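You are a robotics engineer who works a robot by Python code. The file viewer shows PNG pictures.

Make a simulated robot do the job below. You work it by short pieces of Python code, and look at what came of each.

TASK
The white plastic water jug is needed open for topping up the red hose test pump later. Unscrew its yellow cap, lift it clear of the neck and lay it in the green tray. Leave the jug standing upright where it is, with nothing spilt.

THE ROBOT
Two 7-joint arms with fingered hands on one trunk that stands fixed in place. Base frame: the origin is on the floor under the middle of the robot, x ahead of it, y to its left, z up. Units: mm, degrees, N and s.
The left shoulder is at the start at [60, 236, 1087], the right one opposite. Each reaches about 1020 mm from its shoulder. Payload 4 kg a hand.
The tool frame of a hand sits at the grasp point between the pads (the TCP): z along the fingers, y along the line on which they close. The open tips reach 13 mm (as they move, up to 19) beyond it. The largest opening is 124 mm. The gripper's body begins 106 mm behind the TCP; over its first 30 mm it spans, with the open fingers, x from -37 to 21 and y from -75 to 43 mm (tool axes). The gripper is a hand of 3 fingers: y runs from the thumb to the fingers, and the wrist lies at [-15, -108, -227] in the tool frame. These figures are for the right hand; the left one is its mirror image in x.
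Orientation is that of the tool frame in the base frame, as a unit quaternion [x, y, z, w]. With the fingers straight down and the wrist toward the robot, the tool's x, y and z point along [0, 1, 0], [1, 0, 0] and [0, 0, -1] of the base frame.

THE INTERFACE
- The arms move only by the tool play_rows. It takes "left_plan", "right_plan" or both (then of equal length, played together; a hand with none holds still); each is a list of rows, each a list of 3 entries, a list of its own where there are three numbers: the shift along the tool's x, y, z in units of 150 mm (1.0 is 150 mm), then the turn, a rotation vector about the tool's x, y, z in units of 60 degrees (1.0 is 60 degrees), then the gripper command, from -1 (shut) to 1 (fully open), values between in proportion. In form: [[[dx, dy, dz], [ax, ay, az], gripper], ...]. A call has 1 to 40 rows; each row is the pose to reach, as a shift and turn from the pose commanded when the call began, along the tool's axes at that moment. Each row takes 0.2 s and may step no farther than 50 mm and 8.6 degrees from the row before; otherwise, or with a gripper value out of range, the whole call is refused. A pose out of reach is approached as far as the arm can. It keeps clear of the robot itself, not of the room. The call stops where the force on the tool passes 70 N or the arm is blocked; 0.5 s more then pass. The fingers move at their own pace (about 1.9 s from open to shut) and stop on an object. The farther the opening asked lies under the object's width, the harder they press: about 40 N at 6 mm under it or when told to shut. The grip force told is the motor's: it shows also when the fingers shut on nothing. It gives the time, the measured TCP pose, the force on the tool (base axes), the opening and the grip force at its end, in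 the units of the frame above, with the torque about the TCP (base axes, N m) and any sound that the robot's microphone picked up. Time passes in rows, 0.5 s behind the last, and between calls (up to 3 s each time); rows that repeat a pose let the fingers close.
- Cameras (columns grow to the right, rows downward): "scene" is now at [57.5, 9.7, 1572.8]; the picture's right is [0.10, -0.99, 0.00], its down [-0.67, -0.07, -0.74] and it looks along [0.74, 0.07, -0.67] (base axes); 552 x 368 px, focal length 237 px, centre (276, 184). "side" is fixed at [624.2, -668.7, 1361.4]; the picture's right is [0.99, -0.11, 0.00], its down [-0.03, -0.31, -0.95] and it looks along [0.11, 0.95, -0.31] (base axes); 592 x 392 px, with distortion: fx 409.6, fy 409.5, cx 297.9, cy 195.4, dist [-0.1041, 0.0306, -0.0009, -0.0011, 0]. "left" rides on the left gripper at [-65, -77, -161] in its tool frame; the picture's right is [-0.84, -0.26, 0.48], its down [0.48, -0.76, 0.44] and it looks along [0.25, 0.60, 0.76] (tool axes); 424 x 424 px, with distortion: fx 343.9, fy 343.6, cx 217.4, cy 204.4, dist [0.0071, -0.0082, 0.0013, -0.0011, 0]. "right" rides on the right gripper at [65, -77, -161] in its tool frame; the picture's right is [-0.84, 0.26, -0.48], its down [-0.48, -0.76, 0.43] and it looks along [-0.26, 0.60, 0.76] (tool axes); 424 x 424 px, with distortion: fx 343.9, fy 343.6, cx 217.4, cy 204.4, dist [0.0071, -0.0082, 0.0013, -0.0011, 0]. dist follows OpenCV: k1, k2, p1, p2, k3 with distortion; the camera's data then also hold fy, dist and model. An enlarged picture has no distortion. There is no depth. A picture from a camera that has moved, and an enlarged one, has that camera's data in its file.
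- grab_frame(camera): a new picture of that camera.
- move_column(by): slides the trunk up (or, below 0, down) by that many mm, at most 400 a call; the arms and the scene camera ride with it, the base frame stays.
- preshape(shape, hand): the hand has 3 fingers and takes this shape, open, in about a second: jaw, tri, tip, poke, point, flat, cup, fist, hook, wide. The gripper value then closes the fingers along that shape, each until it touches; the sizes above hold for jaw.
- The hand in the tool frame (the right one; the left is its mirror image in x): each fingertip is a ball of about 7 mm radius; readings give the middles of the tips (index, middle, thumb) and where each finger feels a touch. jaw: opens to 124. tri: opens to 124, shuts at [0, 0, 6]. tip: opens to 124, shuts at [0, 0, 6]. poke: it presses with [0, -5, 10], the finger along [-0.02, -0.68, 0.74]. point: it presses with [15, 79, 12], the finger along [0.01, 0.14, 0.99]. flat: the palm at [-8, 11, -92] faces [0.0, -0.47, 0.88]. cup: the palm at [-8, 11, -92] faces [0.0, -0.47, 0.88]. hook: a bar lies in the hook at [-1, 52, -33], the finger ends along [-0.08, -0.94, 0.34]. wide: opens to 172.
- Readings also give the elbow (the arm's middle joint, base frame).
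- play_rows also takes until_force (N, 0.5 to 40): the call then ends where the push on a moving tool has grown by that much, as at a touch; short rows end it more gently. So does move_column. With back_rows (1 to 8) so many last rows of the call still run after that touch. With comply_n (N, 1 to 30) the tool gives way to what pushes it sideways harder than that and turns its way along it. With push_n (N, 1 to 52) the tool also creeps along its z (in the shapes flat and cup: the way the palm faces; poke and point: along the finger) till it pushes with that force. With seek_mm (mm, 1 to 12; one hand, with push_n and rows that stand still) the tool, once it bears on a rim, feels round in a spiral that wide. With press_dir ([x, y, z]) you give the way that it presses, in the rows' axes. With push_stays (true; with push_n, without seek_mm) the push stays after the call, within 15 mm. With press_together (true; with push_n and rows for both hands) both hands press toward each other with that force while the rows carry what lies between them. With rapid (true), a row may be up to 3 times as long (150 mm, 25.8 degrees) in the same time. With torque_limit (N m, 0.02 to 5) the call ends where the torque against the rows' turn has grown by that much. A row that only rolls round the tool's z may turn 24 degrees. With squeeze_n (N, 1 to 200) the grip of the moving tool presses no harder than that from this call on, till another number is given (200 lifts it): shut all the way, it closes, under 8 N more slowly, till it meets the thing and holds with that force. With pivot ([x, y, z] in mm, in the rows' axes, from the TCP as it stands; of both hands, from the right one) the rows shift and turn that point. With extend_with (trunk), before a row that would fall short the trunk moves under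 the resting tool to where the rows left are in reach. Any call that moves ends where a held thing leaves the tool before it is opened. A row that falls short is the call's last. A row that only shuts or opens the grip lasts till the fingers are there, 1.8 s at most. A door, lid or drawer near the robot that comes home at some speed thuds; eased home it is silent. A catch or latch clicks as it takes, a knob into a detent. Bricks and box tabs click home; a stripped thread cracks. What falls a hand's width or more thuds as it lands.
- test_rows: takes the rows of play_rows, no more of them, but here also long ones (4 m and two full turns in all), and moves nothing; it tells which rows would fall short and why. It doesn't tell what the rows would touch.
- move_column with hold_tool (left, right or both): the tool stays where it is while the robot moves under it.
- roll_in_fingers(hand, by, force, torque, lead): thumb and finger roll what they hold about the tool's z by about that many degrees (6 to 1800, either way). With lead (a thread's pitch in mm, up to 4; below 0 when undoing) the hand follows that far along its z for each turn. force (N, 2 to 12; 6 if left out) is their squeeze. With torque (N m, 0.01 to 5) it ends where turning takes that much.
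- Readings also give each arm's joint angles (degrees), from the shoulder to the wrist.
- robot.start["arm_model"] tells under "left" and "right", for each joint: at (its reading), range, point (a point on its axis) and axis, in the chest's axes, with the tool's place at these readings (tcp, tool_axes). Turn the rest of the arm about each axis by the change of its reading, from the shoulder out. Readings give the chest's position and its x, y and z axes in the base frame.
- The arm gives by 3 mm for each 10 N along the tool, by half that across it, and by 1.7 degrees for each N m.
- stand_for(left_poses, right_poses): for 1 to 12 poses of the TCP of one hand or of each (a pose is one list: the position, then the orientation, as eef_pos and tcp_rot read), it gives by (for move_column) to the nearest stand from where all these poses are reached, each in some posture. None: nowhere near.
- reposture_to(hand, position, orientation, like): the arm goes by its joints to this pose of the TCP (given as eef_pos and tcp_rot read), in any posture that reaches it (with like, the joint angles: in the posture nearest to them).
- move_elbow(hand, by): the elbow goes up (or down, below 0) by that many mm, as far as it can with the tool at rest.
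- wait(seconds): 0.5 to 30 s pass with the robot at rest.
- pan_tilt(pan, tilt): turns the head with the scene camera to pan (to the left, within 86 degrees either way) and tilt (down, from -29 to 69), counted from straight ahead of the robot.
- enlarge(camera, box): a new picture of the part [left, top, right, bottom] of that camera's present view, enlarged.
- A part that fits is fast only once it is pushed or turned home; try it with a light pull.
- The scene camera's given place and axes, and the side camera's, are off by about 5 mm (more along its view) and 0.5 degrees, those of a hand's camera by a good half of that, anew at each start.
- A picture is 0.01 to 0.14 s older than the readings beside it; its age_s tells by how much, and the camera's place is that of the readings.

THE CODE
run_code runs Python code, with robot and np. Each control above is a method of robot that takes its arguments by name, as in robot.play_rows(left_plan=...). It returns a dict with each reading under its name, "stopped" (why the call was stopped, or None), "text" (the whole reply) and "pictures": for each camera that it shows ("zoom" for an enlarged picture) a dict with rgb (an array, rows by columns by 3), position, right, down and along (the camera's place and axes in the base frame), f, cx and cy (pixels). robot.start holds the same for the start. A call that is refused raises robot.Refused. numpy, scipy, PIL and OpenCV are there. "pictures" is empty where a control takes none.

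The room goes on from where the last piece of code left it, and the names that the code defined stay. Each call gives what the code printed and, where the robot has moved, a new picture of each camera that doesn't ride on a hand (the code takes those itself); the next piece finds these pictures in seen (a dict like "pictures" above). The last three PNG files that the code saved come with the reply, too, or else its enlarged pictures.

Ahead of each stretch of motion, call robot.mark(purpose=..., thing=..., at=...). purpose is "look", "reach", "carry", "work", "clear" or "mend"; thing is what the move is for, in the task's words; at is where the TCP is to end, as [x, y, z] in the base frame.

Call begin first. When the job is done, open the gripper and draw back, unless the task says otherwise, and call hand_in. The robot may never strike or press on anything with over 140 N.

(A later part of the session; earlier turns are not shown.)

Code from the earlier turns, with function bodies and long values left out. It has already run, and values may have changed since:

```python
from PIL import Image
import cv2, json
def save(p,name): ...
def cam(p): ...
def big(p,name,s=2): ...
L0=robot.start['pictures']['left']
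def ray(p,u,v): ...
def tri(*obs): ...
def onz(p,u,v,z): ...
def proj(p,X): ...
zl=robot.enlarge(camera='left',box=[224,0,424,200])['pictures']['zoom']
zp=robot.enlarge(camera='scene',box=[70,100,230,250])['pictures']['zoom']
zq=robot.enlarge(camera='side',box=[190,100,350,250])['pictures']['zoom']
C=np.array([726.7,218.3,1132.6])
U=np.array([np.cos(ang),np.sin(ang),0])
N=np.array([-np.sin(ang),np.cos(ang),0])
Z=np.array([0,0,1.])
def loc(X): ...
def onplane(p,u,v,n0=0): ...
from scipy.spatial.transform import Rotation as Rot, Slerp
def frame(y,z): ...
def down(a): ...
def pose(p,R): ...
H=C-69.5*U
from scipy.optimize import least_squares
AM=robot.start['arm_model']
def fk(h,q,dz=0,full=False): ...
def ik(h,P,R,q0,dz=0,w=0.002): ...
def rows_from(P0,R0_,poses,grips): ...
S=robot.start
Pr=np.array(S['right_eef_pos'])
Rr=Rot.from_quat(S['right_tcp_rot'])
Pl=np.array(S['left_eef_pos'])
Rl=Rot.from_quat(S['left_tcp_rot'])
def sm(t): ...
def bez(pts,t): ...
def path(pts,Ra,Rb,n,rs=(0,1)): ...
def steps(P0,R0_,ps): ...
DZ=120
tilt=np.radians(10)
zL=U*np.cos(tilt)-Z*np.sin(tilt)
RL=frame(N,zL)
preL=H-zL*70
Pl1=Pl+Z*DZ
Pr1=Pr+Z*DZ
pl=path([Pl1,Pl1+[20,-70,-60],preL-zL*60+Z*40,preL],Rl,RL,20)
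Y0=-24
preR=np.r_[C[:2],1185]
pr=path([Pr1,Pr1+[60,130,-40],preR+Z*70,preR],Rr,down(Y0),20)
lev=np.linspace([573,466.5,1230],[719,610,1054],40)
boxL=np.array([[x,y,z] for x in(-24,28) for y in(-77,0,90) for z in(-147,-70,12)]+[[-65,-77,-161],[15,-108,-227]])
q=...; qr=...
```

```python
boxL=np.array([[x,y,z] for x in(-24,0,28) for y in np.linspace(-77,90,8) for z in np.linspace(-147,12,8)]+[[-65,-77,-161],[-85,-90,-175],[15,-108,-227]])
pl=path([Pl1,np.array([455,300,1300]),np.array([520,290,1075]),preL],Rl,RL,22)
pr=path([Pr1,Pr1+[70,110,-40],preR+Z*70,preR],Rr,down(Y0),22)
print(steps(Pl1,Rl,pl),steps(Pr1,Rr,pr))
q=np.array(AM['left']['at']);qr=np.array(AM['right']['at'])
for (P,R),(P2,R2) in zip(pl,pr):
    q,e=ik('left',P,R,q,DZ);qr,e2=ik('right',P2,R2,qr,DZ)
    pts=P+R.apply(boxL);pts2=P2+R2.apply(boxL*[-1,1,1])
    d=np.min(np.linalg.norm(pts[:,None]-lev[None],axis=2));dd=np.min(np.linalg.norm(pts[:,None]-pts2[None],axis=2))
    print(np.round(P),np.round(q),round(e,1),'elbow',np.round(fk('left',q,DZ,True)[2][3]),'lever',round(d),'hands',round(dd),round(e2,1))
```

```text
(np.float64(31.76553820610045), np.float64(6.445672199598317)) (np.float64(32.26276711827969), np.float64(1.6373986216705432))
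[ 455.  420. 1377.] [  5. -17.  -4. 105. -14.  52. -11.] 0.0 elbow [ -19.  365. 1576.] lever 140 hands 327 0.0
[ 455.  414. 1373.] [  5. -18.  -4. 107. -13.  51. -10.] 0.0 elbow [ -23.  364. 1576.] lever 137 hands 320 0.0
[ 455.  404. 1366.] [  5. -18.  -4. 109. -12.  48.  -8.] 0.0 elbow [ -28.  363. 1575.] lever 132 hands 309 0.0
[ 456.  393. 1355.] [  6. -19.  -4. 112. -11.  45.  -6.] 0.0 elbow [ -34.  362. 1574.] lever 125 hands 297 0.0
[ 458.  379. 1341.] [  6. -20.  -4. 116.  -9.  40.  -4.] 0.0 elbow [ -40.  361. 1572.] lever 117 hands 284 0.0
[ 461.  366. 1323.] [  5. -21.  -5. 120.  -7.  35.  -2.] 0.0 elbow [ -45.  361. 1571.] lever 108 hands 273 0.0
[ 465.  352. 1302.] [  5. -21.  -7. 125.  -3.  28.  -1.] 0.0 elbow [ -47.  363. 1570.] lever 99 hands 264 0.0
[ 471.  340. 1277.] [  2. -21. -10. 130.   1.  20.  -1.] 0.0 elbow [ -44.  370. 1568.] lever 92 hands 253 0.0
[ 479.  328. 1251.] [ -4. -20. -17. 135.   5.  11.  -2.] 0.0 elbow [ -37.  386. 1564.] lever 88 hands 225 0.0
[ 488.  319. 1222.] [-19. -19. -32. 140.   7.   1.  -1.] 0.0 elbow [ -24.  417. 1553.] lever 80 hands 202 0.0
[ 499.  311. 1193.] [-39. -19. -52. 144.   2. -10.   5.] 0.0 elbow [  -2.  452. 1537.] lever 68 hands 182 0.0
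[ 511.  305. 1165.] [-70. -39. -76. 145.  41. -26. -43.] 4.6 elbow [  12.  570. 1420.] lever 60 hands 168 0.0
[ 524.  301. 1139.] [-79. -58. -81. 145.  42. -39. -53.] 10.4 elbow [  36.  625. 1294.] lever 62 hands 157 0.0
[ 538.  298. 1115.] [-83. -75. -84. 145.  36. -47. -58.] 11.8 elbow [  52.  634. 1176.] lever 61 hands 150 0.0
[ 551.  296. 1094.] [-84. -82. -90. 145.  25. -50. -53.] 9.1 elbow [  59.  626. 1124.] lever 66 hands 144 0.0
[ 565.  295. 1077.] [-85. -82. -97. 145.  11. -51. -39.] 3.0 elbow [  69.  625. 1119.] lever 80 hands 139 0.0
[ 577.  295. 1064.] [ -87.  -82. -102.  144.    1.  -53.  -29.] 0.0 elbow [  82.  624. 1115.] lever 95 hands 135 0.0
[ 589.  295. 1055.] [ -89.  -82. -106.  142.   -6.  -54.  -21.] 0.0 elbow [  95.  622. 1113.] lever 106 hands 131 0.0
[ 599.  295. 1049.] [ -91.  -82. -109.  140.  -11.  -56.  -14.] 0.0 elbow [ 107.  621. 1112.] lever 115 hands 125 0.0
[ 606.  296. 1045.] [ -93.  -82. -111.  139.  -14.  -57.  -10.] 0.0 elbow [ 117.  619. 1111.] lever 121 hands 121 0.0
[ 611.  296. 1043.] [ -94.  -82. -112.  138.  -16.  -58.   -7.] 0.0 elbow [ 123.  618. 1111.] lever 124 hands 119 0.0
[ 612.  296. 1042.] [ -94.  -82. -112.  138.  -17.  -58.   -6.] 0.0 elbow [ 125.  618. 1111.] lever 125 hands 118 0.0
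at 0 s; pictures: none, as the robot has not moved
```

```python
def leftR(yaw,tilt):
    y=np.radians(yaw);t=np.radians(tilt)
    u=np.array([np.cos(y),np.sin(y),0]);n=np.array([-np.sin(y),np.cos(y),0])
    z=u*np.cos(t)-Z*np.sin(t);return frame(n,z),z
RL,zL=leftR(-38,20)
preL=H-zL*60
pl=path([Pl1,np.array([490,300,1320]),np.array([575,290,1130]),preL],Rl,RL,22,rs=(0.08,1))
print(steps(Pl1,Rl,pl))
q=np.array(AM['left']['at']);qr=np.array(AM['right']['at'])
for (P,R),(P2,R2) in zip(pl,pr):
    q,e=ik('left',P,R,q,DZ);qr,e2=ik('right',P2,R2,qr,DZ)
    pts=P+R.apply(boxL);pts2=P2+R2.apply(boxL*[-1,1,1])
    d=np.min(np.linalg.norm(pts[:,None]-lev[None],axis=2));dd=np.min(np.linalg.norm(pts[:,None]-pts2[None],axis=2))
    print(np.round(P),np.round(q),round(e,1),'elbow',np.round(fk('left',q,DZ,True)[2][3]),'lever',round(d),'hands',round(dd),round(e2,1))
pts=H+RL.apply(boxL)
for ya in(-24,0,30,75):
    pts2=np.r_[C[:2],1130]+down(ya).apply(boxL*[-1,1,1]);print(ya,np.min(np.linalg.norm(pts[:,None]-pts2[None],axis=2)))
print(robot.stand_for(left_poses=[pose(H,RL),pose(preL,RL)],right_poses=[pose(np.r_[C[:2],1130],down(10)),pose(np.r_[C[:2],1130],down(55))])['text'])
```

```text
(np.float64(30.296402537948754), np.float64(6.302748102413571))
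[ 455.  420. 1378.] [  5. -17.  -3. 105. -14.  52. -11.] 0.0 elbow [ -18.  365. 1576.] lever 140 hands 326 0.0
[ 457.  414. 1375.] [  5. -17.  -3. 106. -15.  52. -10.] 0.0 elbow [ -17.  365. 1577.] lever 137 hands 315 0.0
[ 460.  404. 1369.] [  5. -17.  -2. 107. -15.  50.  -8.] 0.0 elbow [ -17.  364. 1577.] lever 133 hands 300 0.0
[ 465.  393. 1361.] [  6. -17.  -1. 109. -15.  48.  -6.] 0.0 elbow [ -17.  363. 1577.] lever 128 hands 283 0.0
[ 471.  379. 1349.] [  6. -17.  -1. 112. -14.  45.  -3.] 0.0 elbow [ -17.  363. 1577.] lever 122 hands 264 0.0
[ 478.  366. 1335.] [  6. -17.  -1. 115. -13.  40.   0.] 0.0 elbow [ -16.  362. 1578.] lever 115 hands 245 0.0
[ 487.  352. 1317.] [  7. -16.  -1. 118. -11.  35.   3.] 0.0 elbow [ -13.  362. 1578.] lever 109 hands 229 0.0
[ 498.  340. 1297.] [  7. -15.  -1. 122.  -9.  28.   6.] 0.0 elbow [  -7.  363. 1579.] lever 103 hands 217 0.0
[ 509.  328. 1274.] [  6. -14.  -3. 125.  -6.  20.   7.] 0.0 elbow [   3.  366. 1580.] lever 101 hands 209 0.0
[ 521.  319. 1249.] [  3. -12.  -7. 129.  -1.  12.   6.] 0.0 elbow [  18.  373. 1579.] lever 98 hands 181 0.0
[ 534.  311. 1222.] [-12.  -9. -22. 132.   5.   3.   4.] 0.0 elbow [  36.  391. 1574.] lever 87 hands 157 0.0
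[ 547.  304. 1196.] [-42.  -8. -53. 135.  -7.  -6.  19.] 0.0 elbow [  59.  412. 1565.] lever 70 hands 137 0.0
[ 560.  300. 1170.] [-37.   1. -54. 138. -33. -19.  52.] 0.0 elbow [ 102.  379. 1577.] lever 47 hands 124 0.0
[ 573.  296. 1146.] [-31.   9. -52. 139. -35. -32.  61.] 0.0 elbow [ 151.  351. 1578.] lever 25 hands 115 0.0
[ 584.  294. 1123.] [-26.  17. -50. 140. -33. -43.  66.] 0.0 elbow [ 199.  331. 1569.] lever 33 hands 110 0.0
[ 595.  293. 1104.] [-22.  23. -47. 140. -30. -52.  70.] 0.0 elbow [ 241.  318. 1554.] lever 44 hands 107 0.0
[ 604.  292. 1087.] [-18.  29. -44. 139. -26. -59.  74.] 0.0 elbow [ 275.  311. 1536.] lever 53 hands 107 0.0
[ 611.  292. 1074.] [-16.  33. -42. 139. -23. -64.  77.] 0.0 elbow [ 300.  307. 1518.] lever 65 hands 107 0.0
[ 617.  292. 1063.] [-14.  36. -40. 138. -21. -68.  79.] 0.0 elbow [ 319.  305. 1504.] lever 76 hands 107 0.0
[ 621.  292. 1056.] [-12.  39. -38. 138. -19. -71.  81.] 0.0 elbow [ 332.  304. 1492.] lever 84 hands 107 0.0
[ 624.  292. 1052.] [-11.  40. -37. 137. -18. -72.  82.] 0.0 elbow [ 339.  303. 1485.] lever 90 hands 107 0.0
[ 625.  292. 1051.] [-11.  40. -37. 137. -18. -73.  82.] 0.0 elbow [ 342.  303. 1483.] lever 92 hands 108 0.0
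-24 56.113255993569915
0 56.903488157467564
30 65.15092048455207
75 64.43131748394123
by: 100.0
at 0 s; pictures: scene, side
```

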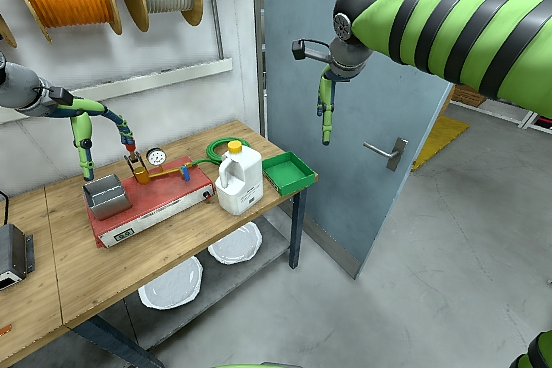

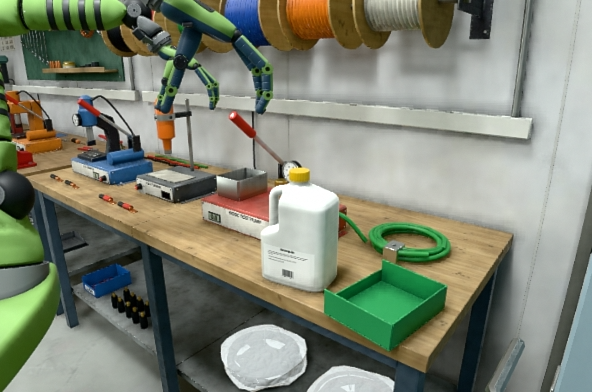

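```python
robot.mark(purpose='reach',thing='white plastic water jug and its yellow cap',at=(Pr+Z*DZ).tolist())
r=robot.move_column(by=DZ);print(r['text'])
def cur(r,h): return np.array(r[h+'_eef_pos'],float),Rot.from_quat(r[h+'_tcp_rot'])
Pl1,Rl1=cur(r,'left');Pr1,Rr1=cur(r,'right')
handL=np.array([[x,y,z] for x in(-24,0,28) for (y,z) in[(-77,-147),(-77,-106),(-77,-50),(-77,12),(43,-147),(43,-106),(70,-70),(90,-30),(80,12),(0,-147),(0,-106)]]+[[-65,-77,-161],[-85,-90,-175],[15,-108,-227]])
pl=path([Pl1,np.array([480,280,1320]),np.array([565,275,1120]),preL],Rl1,RL,22,rs=(0.08,1))
pr=path([Pr1,Pr1+[80,100,-40],preR+Z*70,preR],Rr1,down(Y0),22)
print(steps(Pl1,Rl1,pl),steps(Pr1,Rr1,pr))
print([round(np.min(np.linalg.norm((P+R.apply(handL))[:,None]-lev[None],axis=2))) for P,R in pl])
gl=np.linspace(1,0.1,23)[1:];gr=np.linspace(1,0.25,23)[1:]
LP=rows_from(Pl1,Rl1,pl,gl);RP=rows_from(Pr1,Rr1,pr,gr)
print(robot.test_rows(left_plan=LP,right_plan=RP)['text'])
```

```text
clock: 2.2
left_eef_pos: [454.7, 421.9, 1379.5]
left_tcp_rot: [0.707, 0.707, -0.001, 0.0]
left_contact_force: [0.2, 0.1, 0.3]
left_moment: [-0.01, -0.03, -0.02]
left_grip_width: 123.7
left_finger_force: 0.0
left_shape: jaw
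left_fingertips: [[-8.2, 68.8, 5.2], [8.7, 68.8, 4.7], [-0.1, -69.2, 1.8]]
left_joint angles: [5.2, -17.1, -3.5, 104.9, -14.2, 52.7, -11.1]
left_elbow: [-18.7, 362.9, 1575.0]
right_eef_pos: [569.5, -55.2, 1424.1]
right_tcp_rot: [0.707, 0.708, -0.001, -0.001]
right_contact_force: [0.0, 0.0, 0.1]
right_moment: [0.02, 0.0, -0.01]
right_grip_width: 123.3
right_finger_force: 0.0
right_shape: jaw
right_fingertips: [[8.4, 69.2, 4.9], [-9.5, 68.2, 5.0], [-0.3, -68.9, 1.1]]
right_joint angles: [-34.3, 13.6, 4.0, 85.1, -41.2, 65.7, 43.6]
right_elbow: [167.5, -292.8, 1589.4]
trunk travel left (down, up): [-570.0, 20.0]
chest position: [1.5, 0.5, 1205.6]
chest axes: [[1.0, 0.0, -0.001], [0.0, 1.0, -0.0006], [0.001, 0.0006, 1.0]]
head pan, tilt: [5.8, 42.0]
(np.float64(30.756691966722812), np.float64(6.295952537503174)) (np.float64(32.47755491566158), np.float64(1.6373986216705432))
[143, 140, 137, 133, 127, 122, 117, 113, 113, 107, 101, 91, 89, 78, 83, 87, 92, 100, 110, 117, 121, 123]
every row is in reach
left fingertips at the last pose, as now bent (base frame): [[672.0, 342.0, 1058.0], [668.0, 345.0, 1042.0], [583.0, 236.0, 1051.0]]
right fingertips at the last pose, as now bent (base frame): [[792.0, 198.0, 1180.0], [785.0, 182.0, 1180.0], [663.0, 247.0, 1183.0]]
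at 2 s; pictures: scene, side
```

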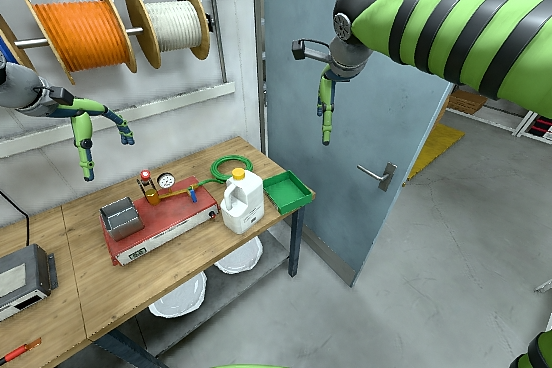

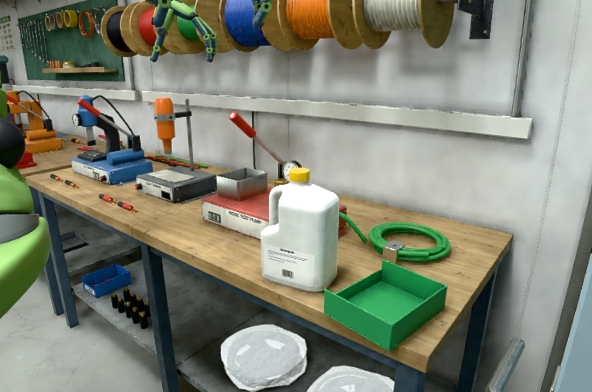

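```python
robot.mark(purpose='reach',thing="white plastic water jug's handle (left hand) and yellow cap (right hand)",at=preL.tolist())
r=robot.play_rows(left_plan=LP,right_plan=RP);print(r['text'])
cmd={'left':pl[-1],'right':pr[-1]}
L1=robot.grab_frame(camera='left')['pictures']['left'];R1=robot.grab_frame(camera='right')['pictures']['right']
big(L1,'L1.png');big(R1,'R1.png')
print(proj(L1,[H,C]),proj(R1,[H,C]))
```

```text
clock: 8.5
left_eef_pos: [624.1, 291.8, 1052.9]
left_tcp_rot: [0.266, 0.776, -0.184, 0.541]
left_contact_force: [-0.3, 1.3, 0.3]
left_moment: [-0.01, -0.04, 0.0]
left_grip_width: 67.4
left_finger_force: 0.0
left_shape: jaw
left_fingertips: [[-8.4, 40.8, 5.4], [8.9, 41.5, 3.6], [-0.2, -41.1, 6.2]]
left_joint angles: [-10.6, 39.1, -35.4, 137.9, -16.8, -72.6, 80.3]
left_elbow: [332.6, 309.6, 1487.9]
right_eef_pos: [727.7, 220.8, 1182.6]
right_tcp_rot: [0.838, 0.545, -0.001, 0.001]
right_contact_force: [0.1, 0.3, -0.3]
right_moment: [-0.01, 0.04, 0.02]
right_grip_width: 77.1
right_finger_force: 0.0
right_shape: jaw
right_fingertips: [[7.9, 46.1, 5.1], [-8.7, 46.3, 5.7], [0.8, -47.4, 5.2]]
right_joint angles: [-43.9, 76.2, -3.4, 24.4, -45.8, 79.1, 69.6]
right_elbow: [346.9, -0.7, 1350.4]
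left joints allow a turn about the tool's z of: [300.0, -70.0]
right joints allow a turn about the tool's z of: [0.0, -100.0]
trunk travel left (down, up): [-570.0, 20.0]
chest position: [3.0, 1.1, 1205.8]
chest axes: [[1.0, 0.0, -0.0024], [0.0, 1.0, -0.0014], [0.0024, 0.0014, 1.0]]
head pan, tilt: [5.8, 42.0]
[[265.86933149 309.47279719]
 [440.77906814 237.86078879]] [[ 78.08576537 411.6192935 ]
 [177.13329878 303.90440052]]
at 9 s; pictures: scene, side, L1.png, R1.png
```

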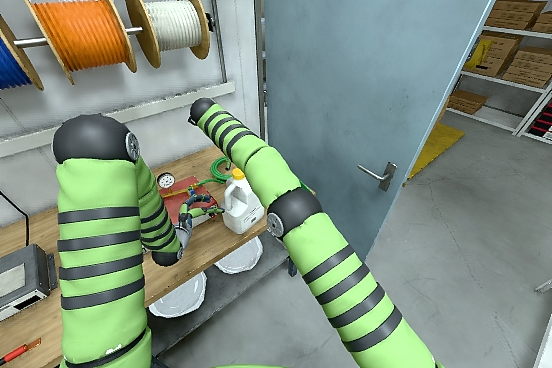

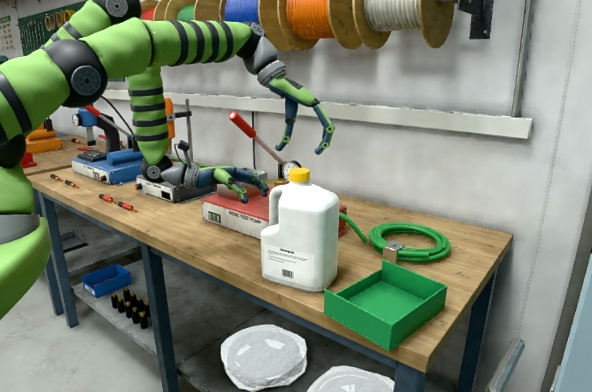

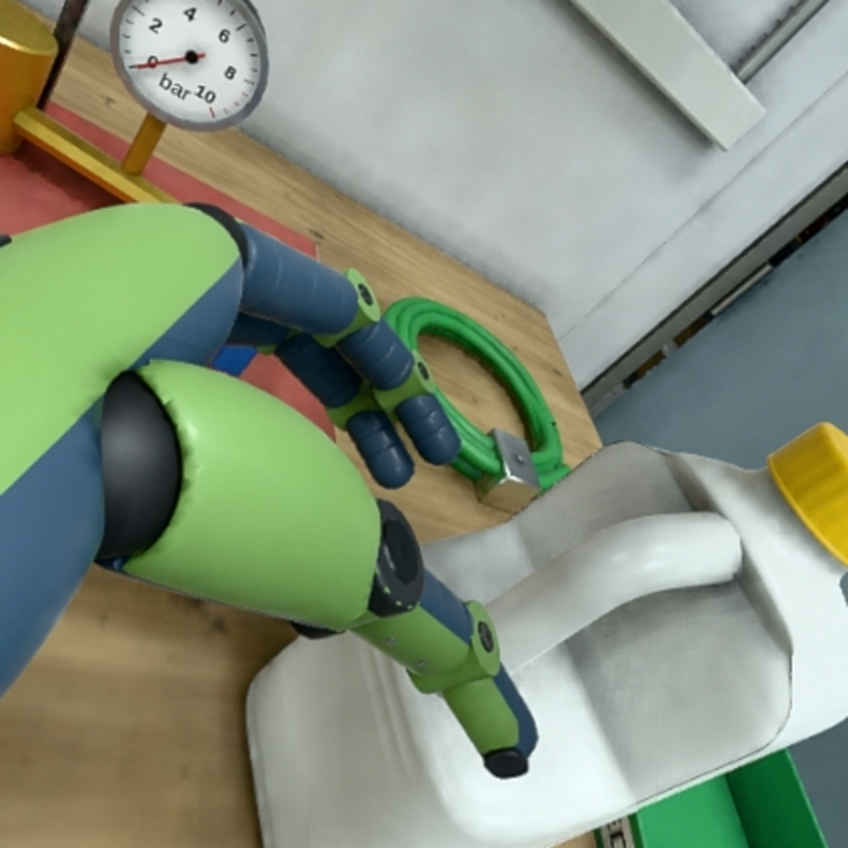

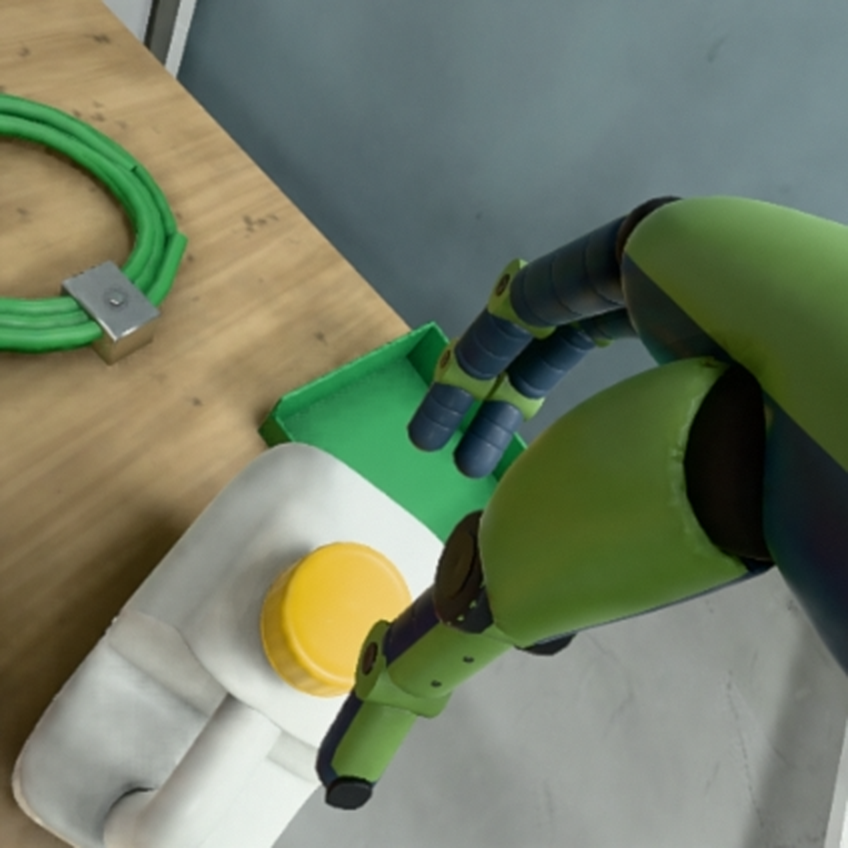

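```python
def ymask(p):
    hsv=cv2.cvtColor(np.asarray(p['rgb']).astype(np.uint8),cv2.COLOR_RGB2HSV)
    m=((hsv[...,0]>=17)&(hsv[...,0]<=30)&(hsv[...,1]>140)&(hsv[...,2]>110)).astype(np.uint8)
    return m
def cyl(x,y,zt,r,h):
    a=np.linspace(0,2*np.pi,72,endpoint=False)
    return np.vstack([np.c_[x+r*np.cos(a),y+r*np.sin(a),np.full(72,z)] for z in(zt,zt-h)])
def overlay(p,ptsets,name,s=3,crop=None):
    im=cv2.resize(np.asarray(p['rgb']).astype(np.uint8),None,fx=s,fy=s,interpolation=cv2.INTER_CUBIC)
    for pts in ptsets:
        for u,v in proj(p,pts): cv2.circle(im,(int(round((u+.5)*s-.5)),int(round((v+.5)*s-.5))),1,(255,0,0),-1)
    if crop is not None:
        u,v=(proj(p,crop[0])[0]*s).astype(int);w=crop[1]
        im=cv2.copyMakeBorder(im,w,w,w,w,cv2.BORDER_CONSTANT)[v:v+2*w,u:u+2*w]
    if name: Image.fromarray(im).save(name)
    return im
zR=robot.enlarge(camera='right',box=[110,250,230,370])['pictures']['zoom']
zS=robot.enlarge(camera='side',box=[250,150,350,215])['pictures']['zoom']
zC=robot.enlarge(camera='scene',box=[195,148,287,209])['pictures']['zoom']
cy_=cyl(C[0],C[1],C[2],22.8,22)
hb=np.array([C*[1,1,0]-69.5*U+[11.5*np.cos(a),11.5*np.sin(a),z] for z in(1000,1030,1060) for a in np.linspace(0,6.28,30)])
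ims=[overlay(zR,[cy_],None,1.5,(C-Z*10,220)),overlay(zS,[cy_],None,2,(C-Z*10,220)),overlay(zC,[cy_],None,3,(C-Z*10,220))]
ims2=[overlay(zl,[cy_],None,3,(C-Z*10,220)),overlay(L1,[cy_,hb],None,2,(H+Z*45,220)),overlay(R1,[cy_,hb],None,2,(H+Z*60,220))]
Image.fromarray(np.vstack([np.hstack(ims),np.hstack(ims2)])).save('ov.png')
print(cam(R1),cam(L1))
```

```text
{'position': [682.4, 311.0, 1344.0], 'right': [-0.101, -0.8693, 0.484], 'down': [-0.8908, -0.1376, -0.4331], 'along': [0.443, -0.4749, -0.7604], 'f': 343.9, 'cx': 217.4, 'cy': 204.4, 'fy': 343.6, 'dist': [0.0071, -0.0082, 0.0013, -0.0011, 0.0], 'model': 'radial', 'age_s': 0.024} {'position': [476.0, 310.7, 1168.0], 'right': [0.4284, -0.6587, 0.6186], 'down': [-0.2739, -0.747, -0.6058], 'along': [0.861, 0.09, -0.5004], 'f': 343.9, 'cx': 217.4, 'cy': 204.4, 'fy': 343.6, 'dist': [0.0071, -0.0082, 0.0013, -0.0011, 0.0], 'model': 'radial', 'age_s': 0.019}
at 9 s; pictures: ov.png
```

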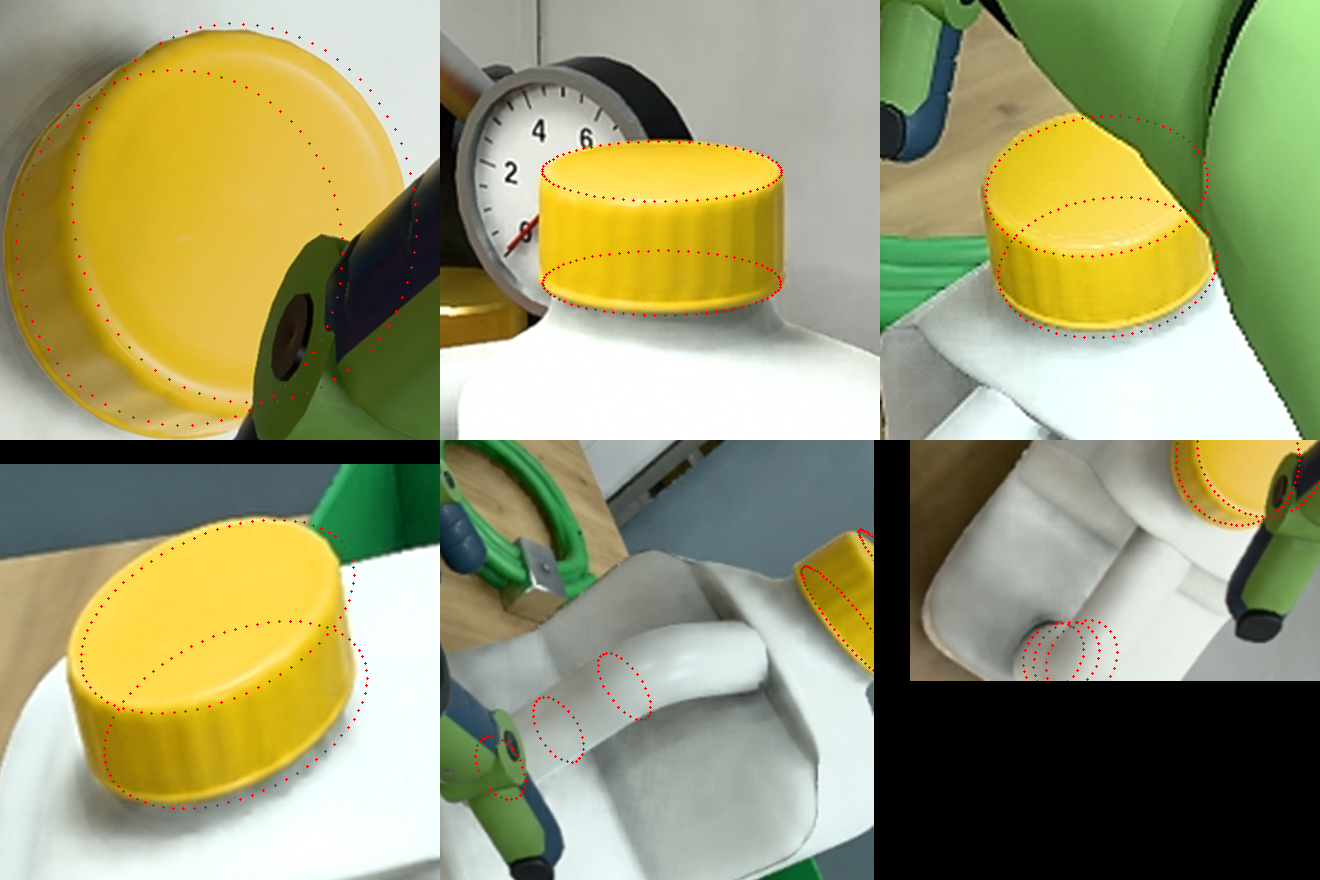

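```python
C=np.array([726.3,218.9,1132.6]);H=np.array([669.2,258.0,1031.])
def show(r):
    for h in('left','right'):
        print(h,r[h+'_eef_pos'],'yaw',round(np.degrees(np.arctan2(*Rot.from_quat(r[h+'_tcp_rot']).apply([0,1,0])[[1,0]])),1),'F',r[h+'_contact_force'],'M',r[h+'_moment'],'w',r[h+'_grip_width'],'f',r[h+'_finger_force'])
    print('stopped',r['stopped'],'clock',r['clock'])
Pl2,Rl2=cur(r,'left');Pr2,Rr2=cur(r,'right')
gL=H-2*zL;gR=np.r_[C[:2],1126.5]
n=8
pl=path([Pl2,gL],Rl2,Rl2,n);pr=path([Pr2,np.r_[C[:2],1160],gR],Rr2,Rr2,n)
gl=list(np.linspace(0.1,-0.2,n));gr=list(np.linspace(0.25,0.08,n))
LP=rows_from(Pl2,Rl2,pl+[pl[-1]],gl+[-1]);RP=rows_from(Pr2,Rr2,pr+[pr[-1]],gr+[0.08])
robot.mark(purpose='reach',thing="white plastic water jug's handle (left hand) and yellow cap (right hand)",at=gL.tolist())
r=robot.play_rows(left_plan=LP,right_plan=RP);print(r['text'])
L2=robot.grab_frame(camera='left')['pictures']['left'];R2=robot.grab_frame(camera='right')['pictures']['right']
zS2=robot.enlarge(camera='side',box=[230,125,360,225])['pictures']['zoom']
big(L2,'L2.png');big(R2,'R2.png');big(zS2,'S2.png')
```

```text
clock: 13.0
left_eef_pos: [667.0, 258.0, 1030.4]
left_tcp_rot: [0.264, 0.777, -0.186, 0.54]
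left_contact_force: [-2.5, -0.8, -0.5]
left_moment: [-0.1, 0.17, 0.07]
left_grip_width: 20.7
left_finger_force: 39.8
left_shape: jaw
left_fingertips: [[-12.0, 17.2, 5.4], [8.8, 18.6, 5.0], [1.3, -17.6, 9.1]]
left_touch: [[-11.0, 14.3, 4.4], [9.6, 13.8, 6.2], [-1.7, -10.3, 1.2]]
left_joint angles: [-12.6, 45.1, -31.6, 131.4, -9.9, -69.9, 80.3]
left_elbow: [361.3, 280.8, 1464.1]
right_eef_pos: [725.4, 217.6, 1129.1]
right_tcp_rot: [0.838, 0.545, -0.001, 0.001]
right_contact_force: [0.6, 0.6, 0.3]
right_moment: [0.02, -0.05, -0.01]
right_grip_width: 67.4
right_finger_force: 0.0
right_shape: jaw
right_fingertips: [[8.3, 40.4, 5.4], [-9.3, 39.8, 5.5], [-0.4, -41.0, 5.6]]
right_joint angles: [-43.7, 73.1, -5.0, 38.9, -46.7, 70.3, 77.4]
right_elbow: [346.9, -8.6, 1372.1]
left joints allow a turn about the tool's z of: [190.0, -250.0]
right joints allow a turn about the tool's z of: [10.0, -110.0]
trunk travel left (down, up): [-570.0, 20.0]
chest position: [2.5, 2.1, 1206.9]
chest axes: [[1.0, 0.0, -0.0024], [0.0, 1.0, -0.0013], [0.0024, 0.0013, 1.0]]
head pan, tilt: [5.8, 42.0]
at 13 s; pictures: scene, side, L2.png, R2.png, S2.png
```

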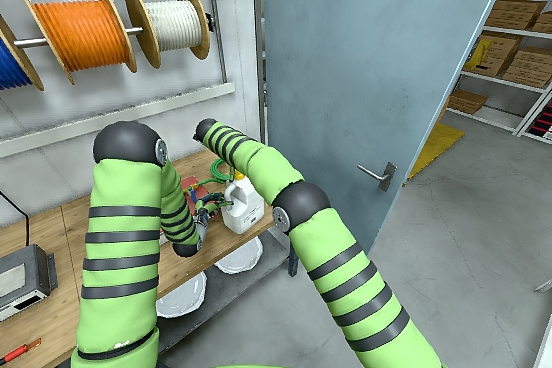

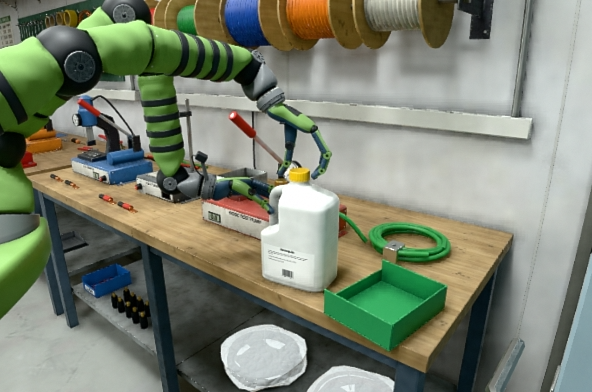

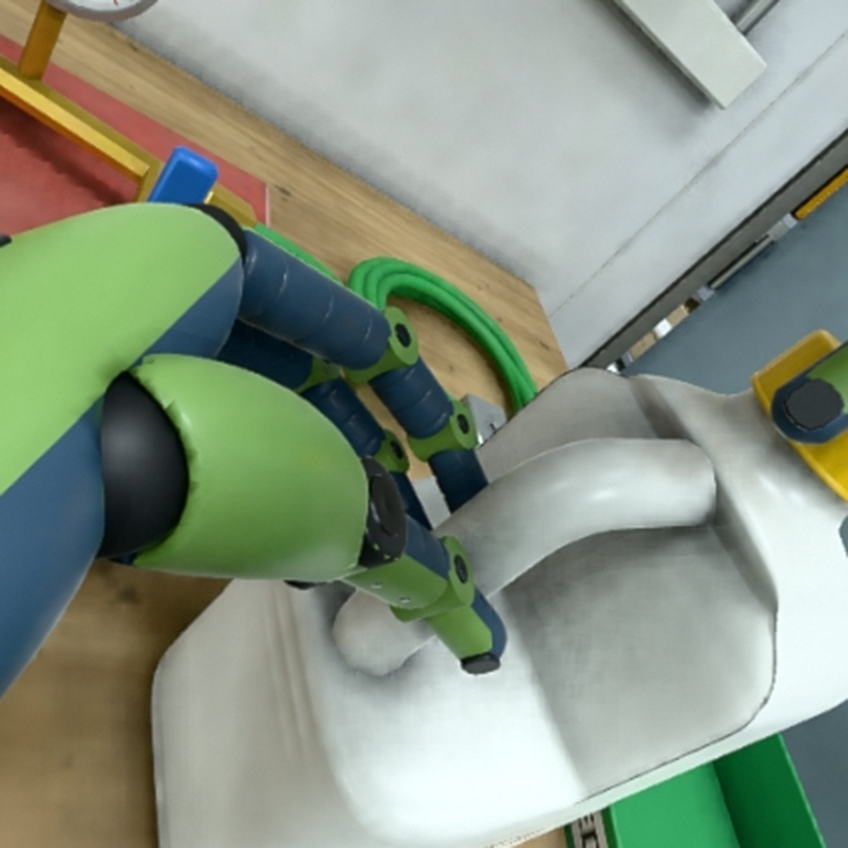

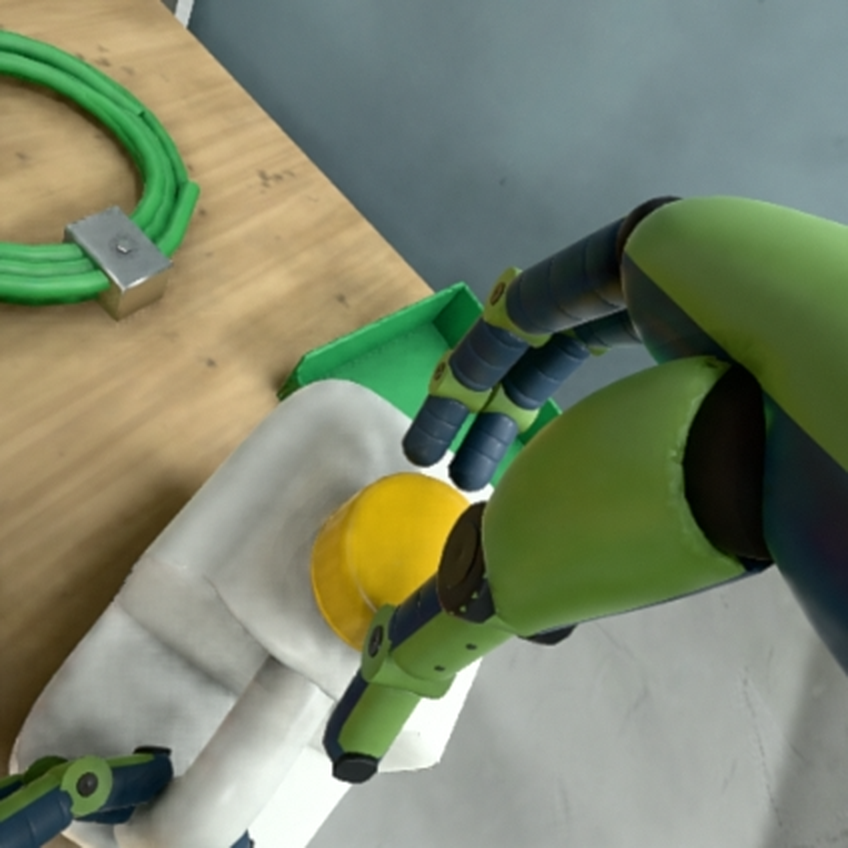

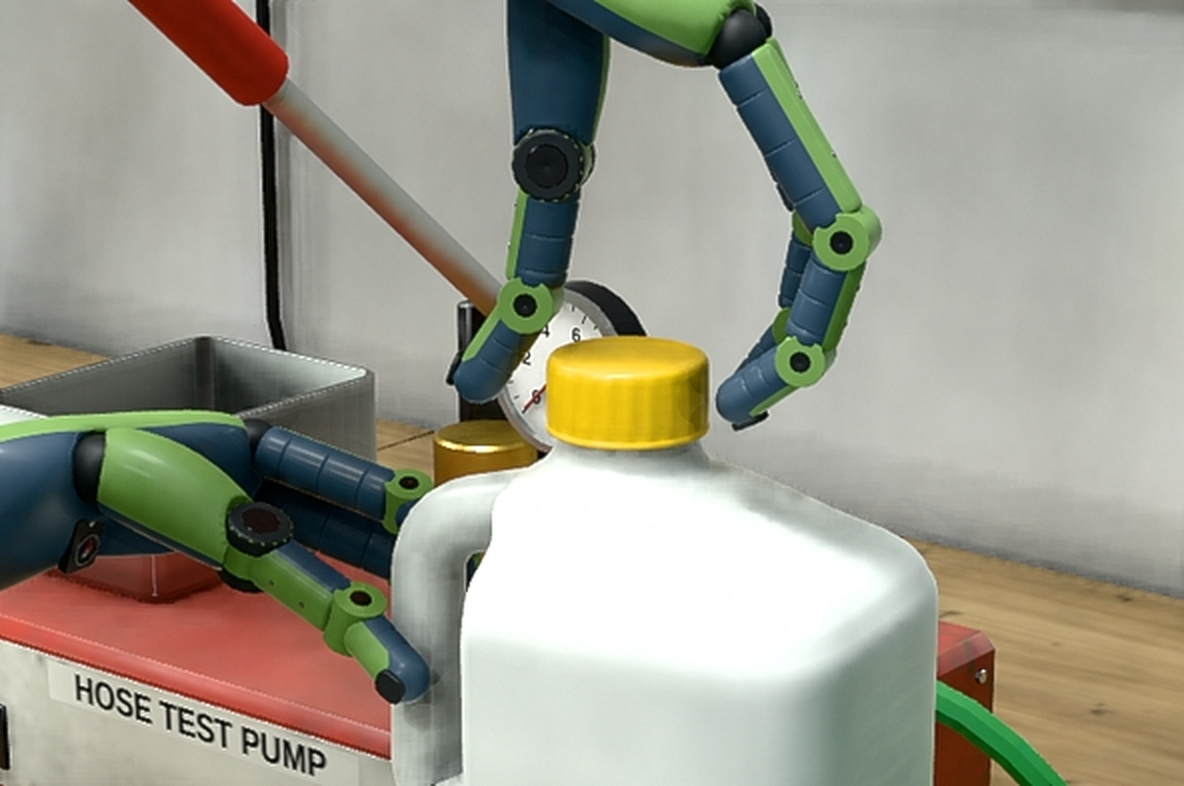

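```python
Pr3,Rr3=cur(r,'right')
tips=Pr3+Rr3.apply(np.array(r['right_fingertips']))
def ball(c,p,rad=7):
    d=c-np.array(p['position']);d/=np.linalg.norm(d);a=np.cross(d,[0.3,0.2,1]);a/=np.linalg.norm(a);b=np.cross(d,a)
    return np.array([c+rad*(a*np.cos(t)+b*np.sin(t)) for t in np.linspace(0,6.28,24)])
zR2=robot.enlarge(camera='right',box=[120,190,300,400])['pictures']['zoom']
zS3=robot.enlarge(camera='side',box=[265,150,335,200])['pictures']['zoom']
cy_=cyl(C[0],C[1],C[2],23.2,22)
overlay(zR2,[cy_]+[ball(t,zR2) for t in tips],'o1.png',2);overlay(zS3,[cy_]+[ball(t,zS3) for t in tips],'o2.png',2)
overlay(L2,[cy_]+[ball(t,L2) for t in tips],'o3.png',4,(C-Z*10-U*30,300))
print(tips)
```

```text
[[ 765.6917748   208.7891623  1123.70073874]
 [ 758.00620582  192.9443094  1123.6491044 ]
 [ 687.75688697  233.84496478 1123.4770861 ]]
at 13 s; pictures: o1.png, o2.png, o3.png
```

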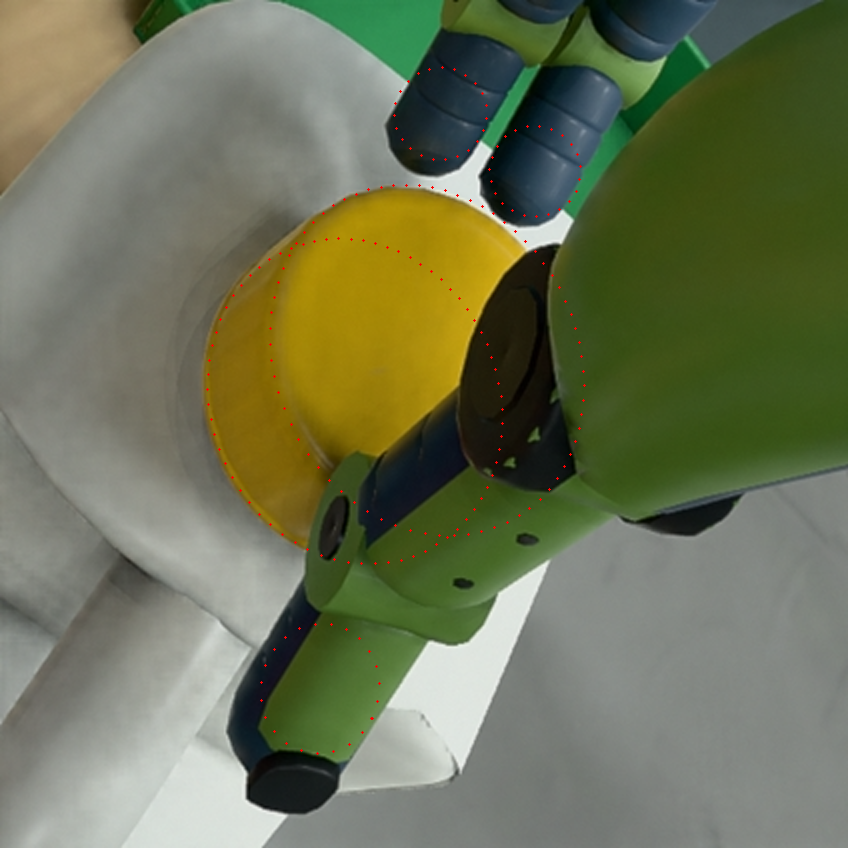

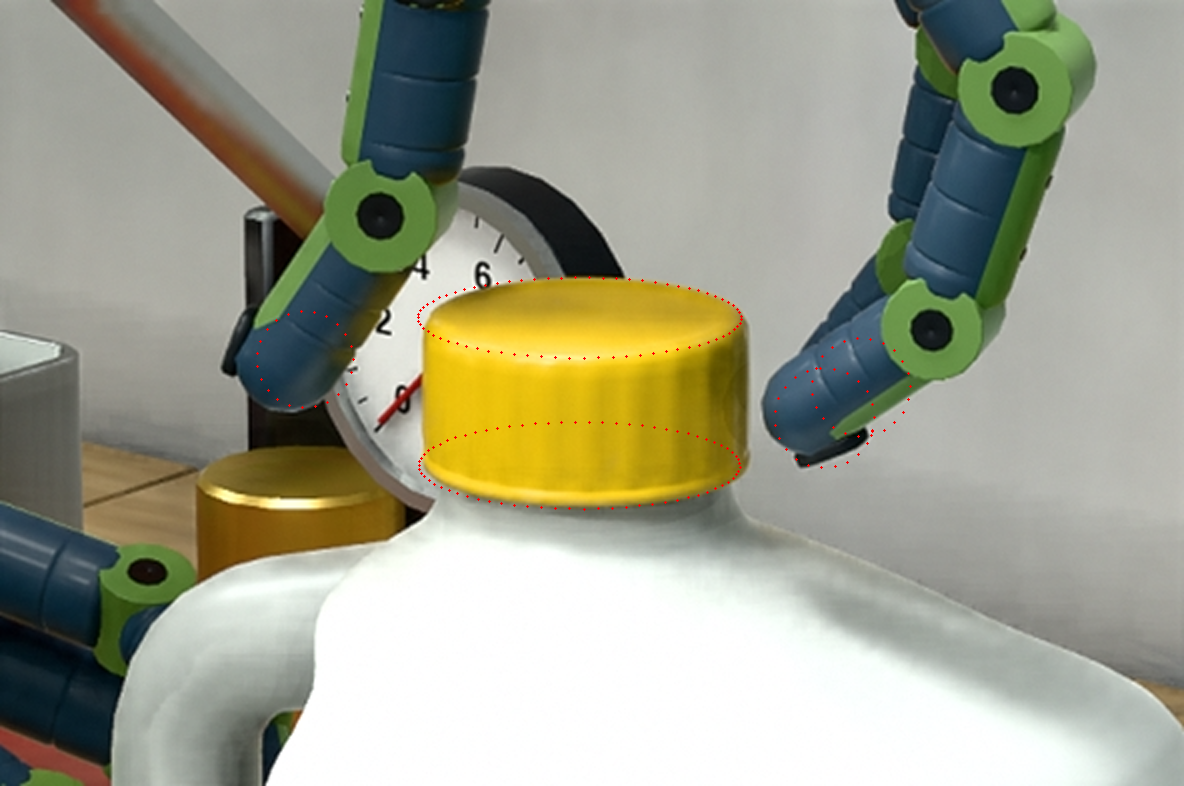

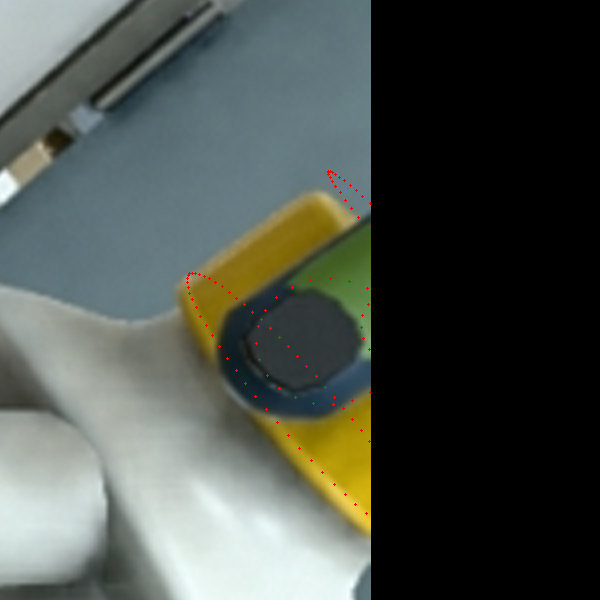

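```python
C=np.array([727.0,218.8,1132.6])
gR=np.r_[C[:2],1126.0]
pr=path([Pr3,gR],Rr3,Rr3,2)
RP=rows_from(Pr3,Rr3,pr+[pr[-1]],[0.0,-0.1,-1])
robot.mark(purpose='reach',thing='yellow cap',at=gR.tolist())
r=robot.play_rows(right_plan=RP);print(r['text'])
zS3=robot.enlarge(camera='side',box=[265,150,335,200])['pictures']['zoom'];big(zS3,'S3.png')
R3=robot.grab_frame(camera='right')['pictures']['right'];big(R3,'R3.png')
```

```text
clock: 14.8
left_eef_pos: [667.9, 257.2, 1031.4]
left_tcp_rot: [0.268, 0.775, -0.182, 0.542]
left_contact_force: [-0.7, 0.3, 0.0]
left_moment: [0.12, -0.09, 0.08]
left_grip_width: 20.2
left_finger_force: 39.8
left_shape: jaw
left_fingertips: [[-9.7, 16.4, 5.1], [9.9, 17.0, 4.9], [0.5, -17.3, 7.7]]
left_touch: [[-9.1, 13.8, 4.3], [9.6, 12.9, 6.2], [-1.6, -9.9, 0.3]]
left_joint angles: [-12.6, 45.4, -31.6, 131.3, -9.7, -70.6, 80.0]
left_elbow: [364.6, 282.3, 1463.9]
right_eef_pos: [724.6, 219.1, 1125.9]
right_tcp_rot: [0.838, 0.545, -0.001, 0.001]
right_contact_force: [-1.4, 2.0, 4.1]
right_moment: [0.03, 0.02, -0.09]
right_grip_width: 48.5
right_finger_force: 40.0
right_shape: jaw
right_fingertips: [[7.4, 28.8, 4.4], [-8.7, 29.7, 5.7], [-0.5, -30.1, 7.7]]
right_touch: [[6.7, 26.0, 4.9], [-7.6, 27.4, 5.1], [1.1, -19.5, -5.7]]
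right_joint angles: [-43.6, 73.8, -4.9, 37.8, -46.6, 70.5, 77.0]
right_elbow: [346.5, -6.0, 1366.8]
right joints allow a turn about the tool's z of: [10.0, -110.0]
trunk travel left (down, up): [-570.0, 20.0]
chest position: [2.2, 2.3, 1207.0]
chest axes: [[1.0, 0.0001, -0.0022], [-0.0001, 1.0, -0.0014], [0.0022, 0.0014, 1.0]]
head pan, tilt: [5.8, 42.0]
at 15 s; pictures: scene, side, S3.png, R3.png
```

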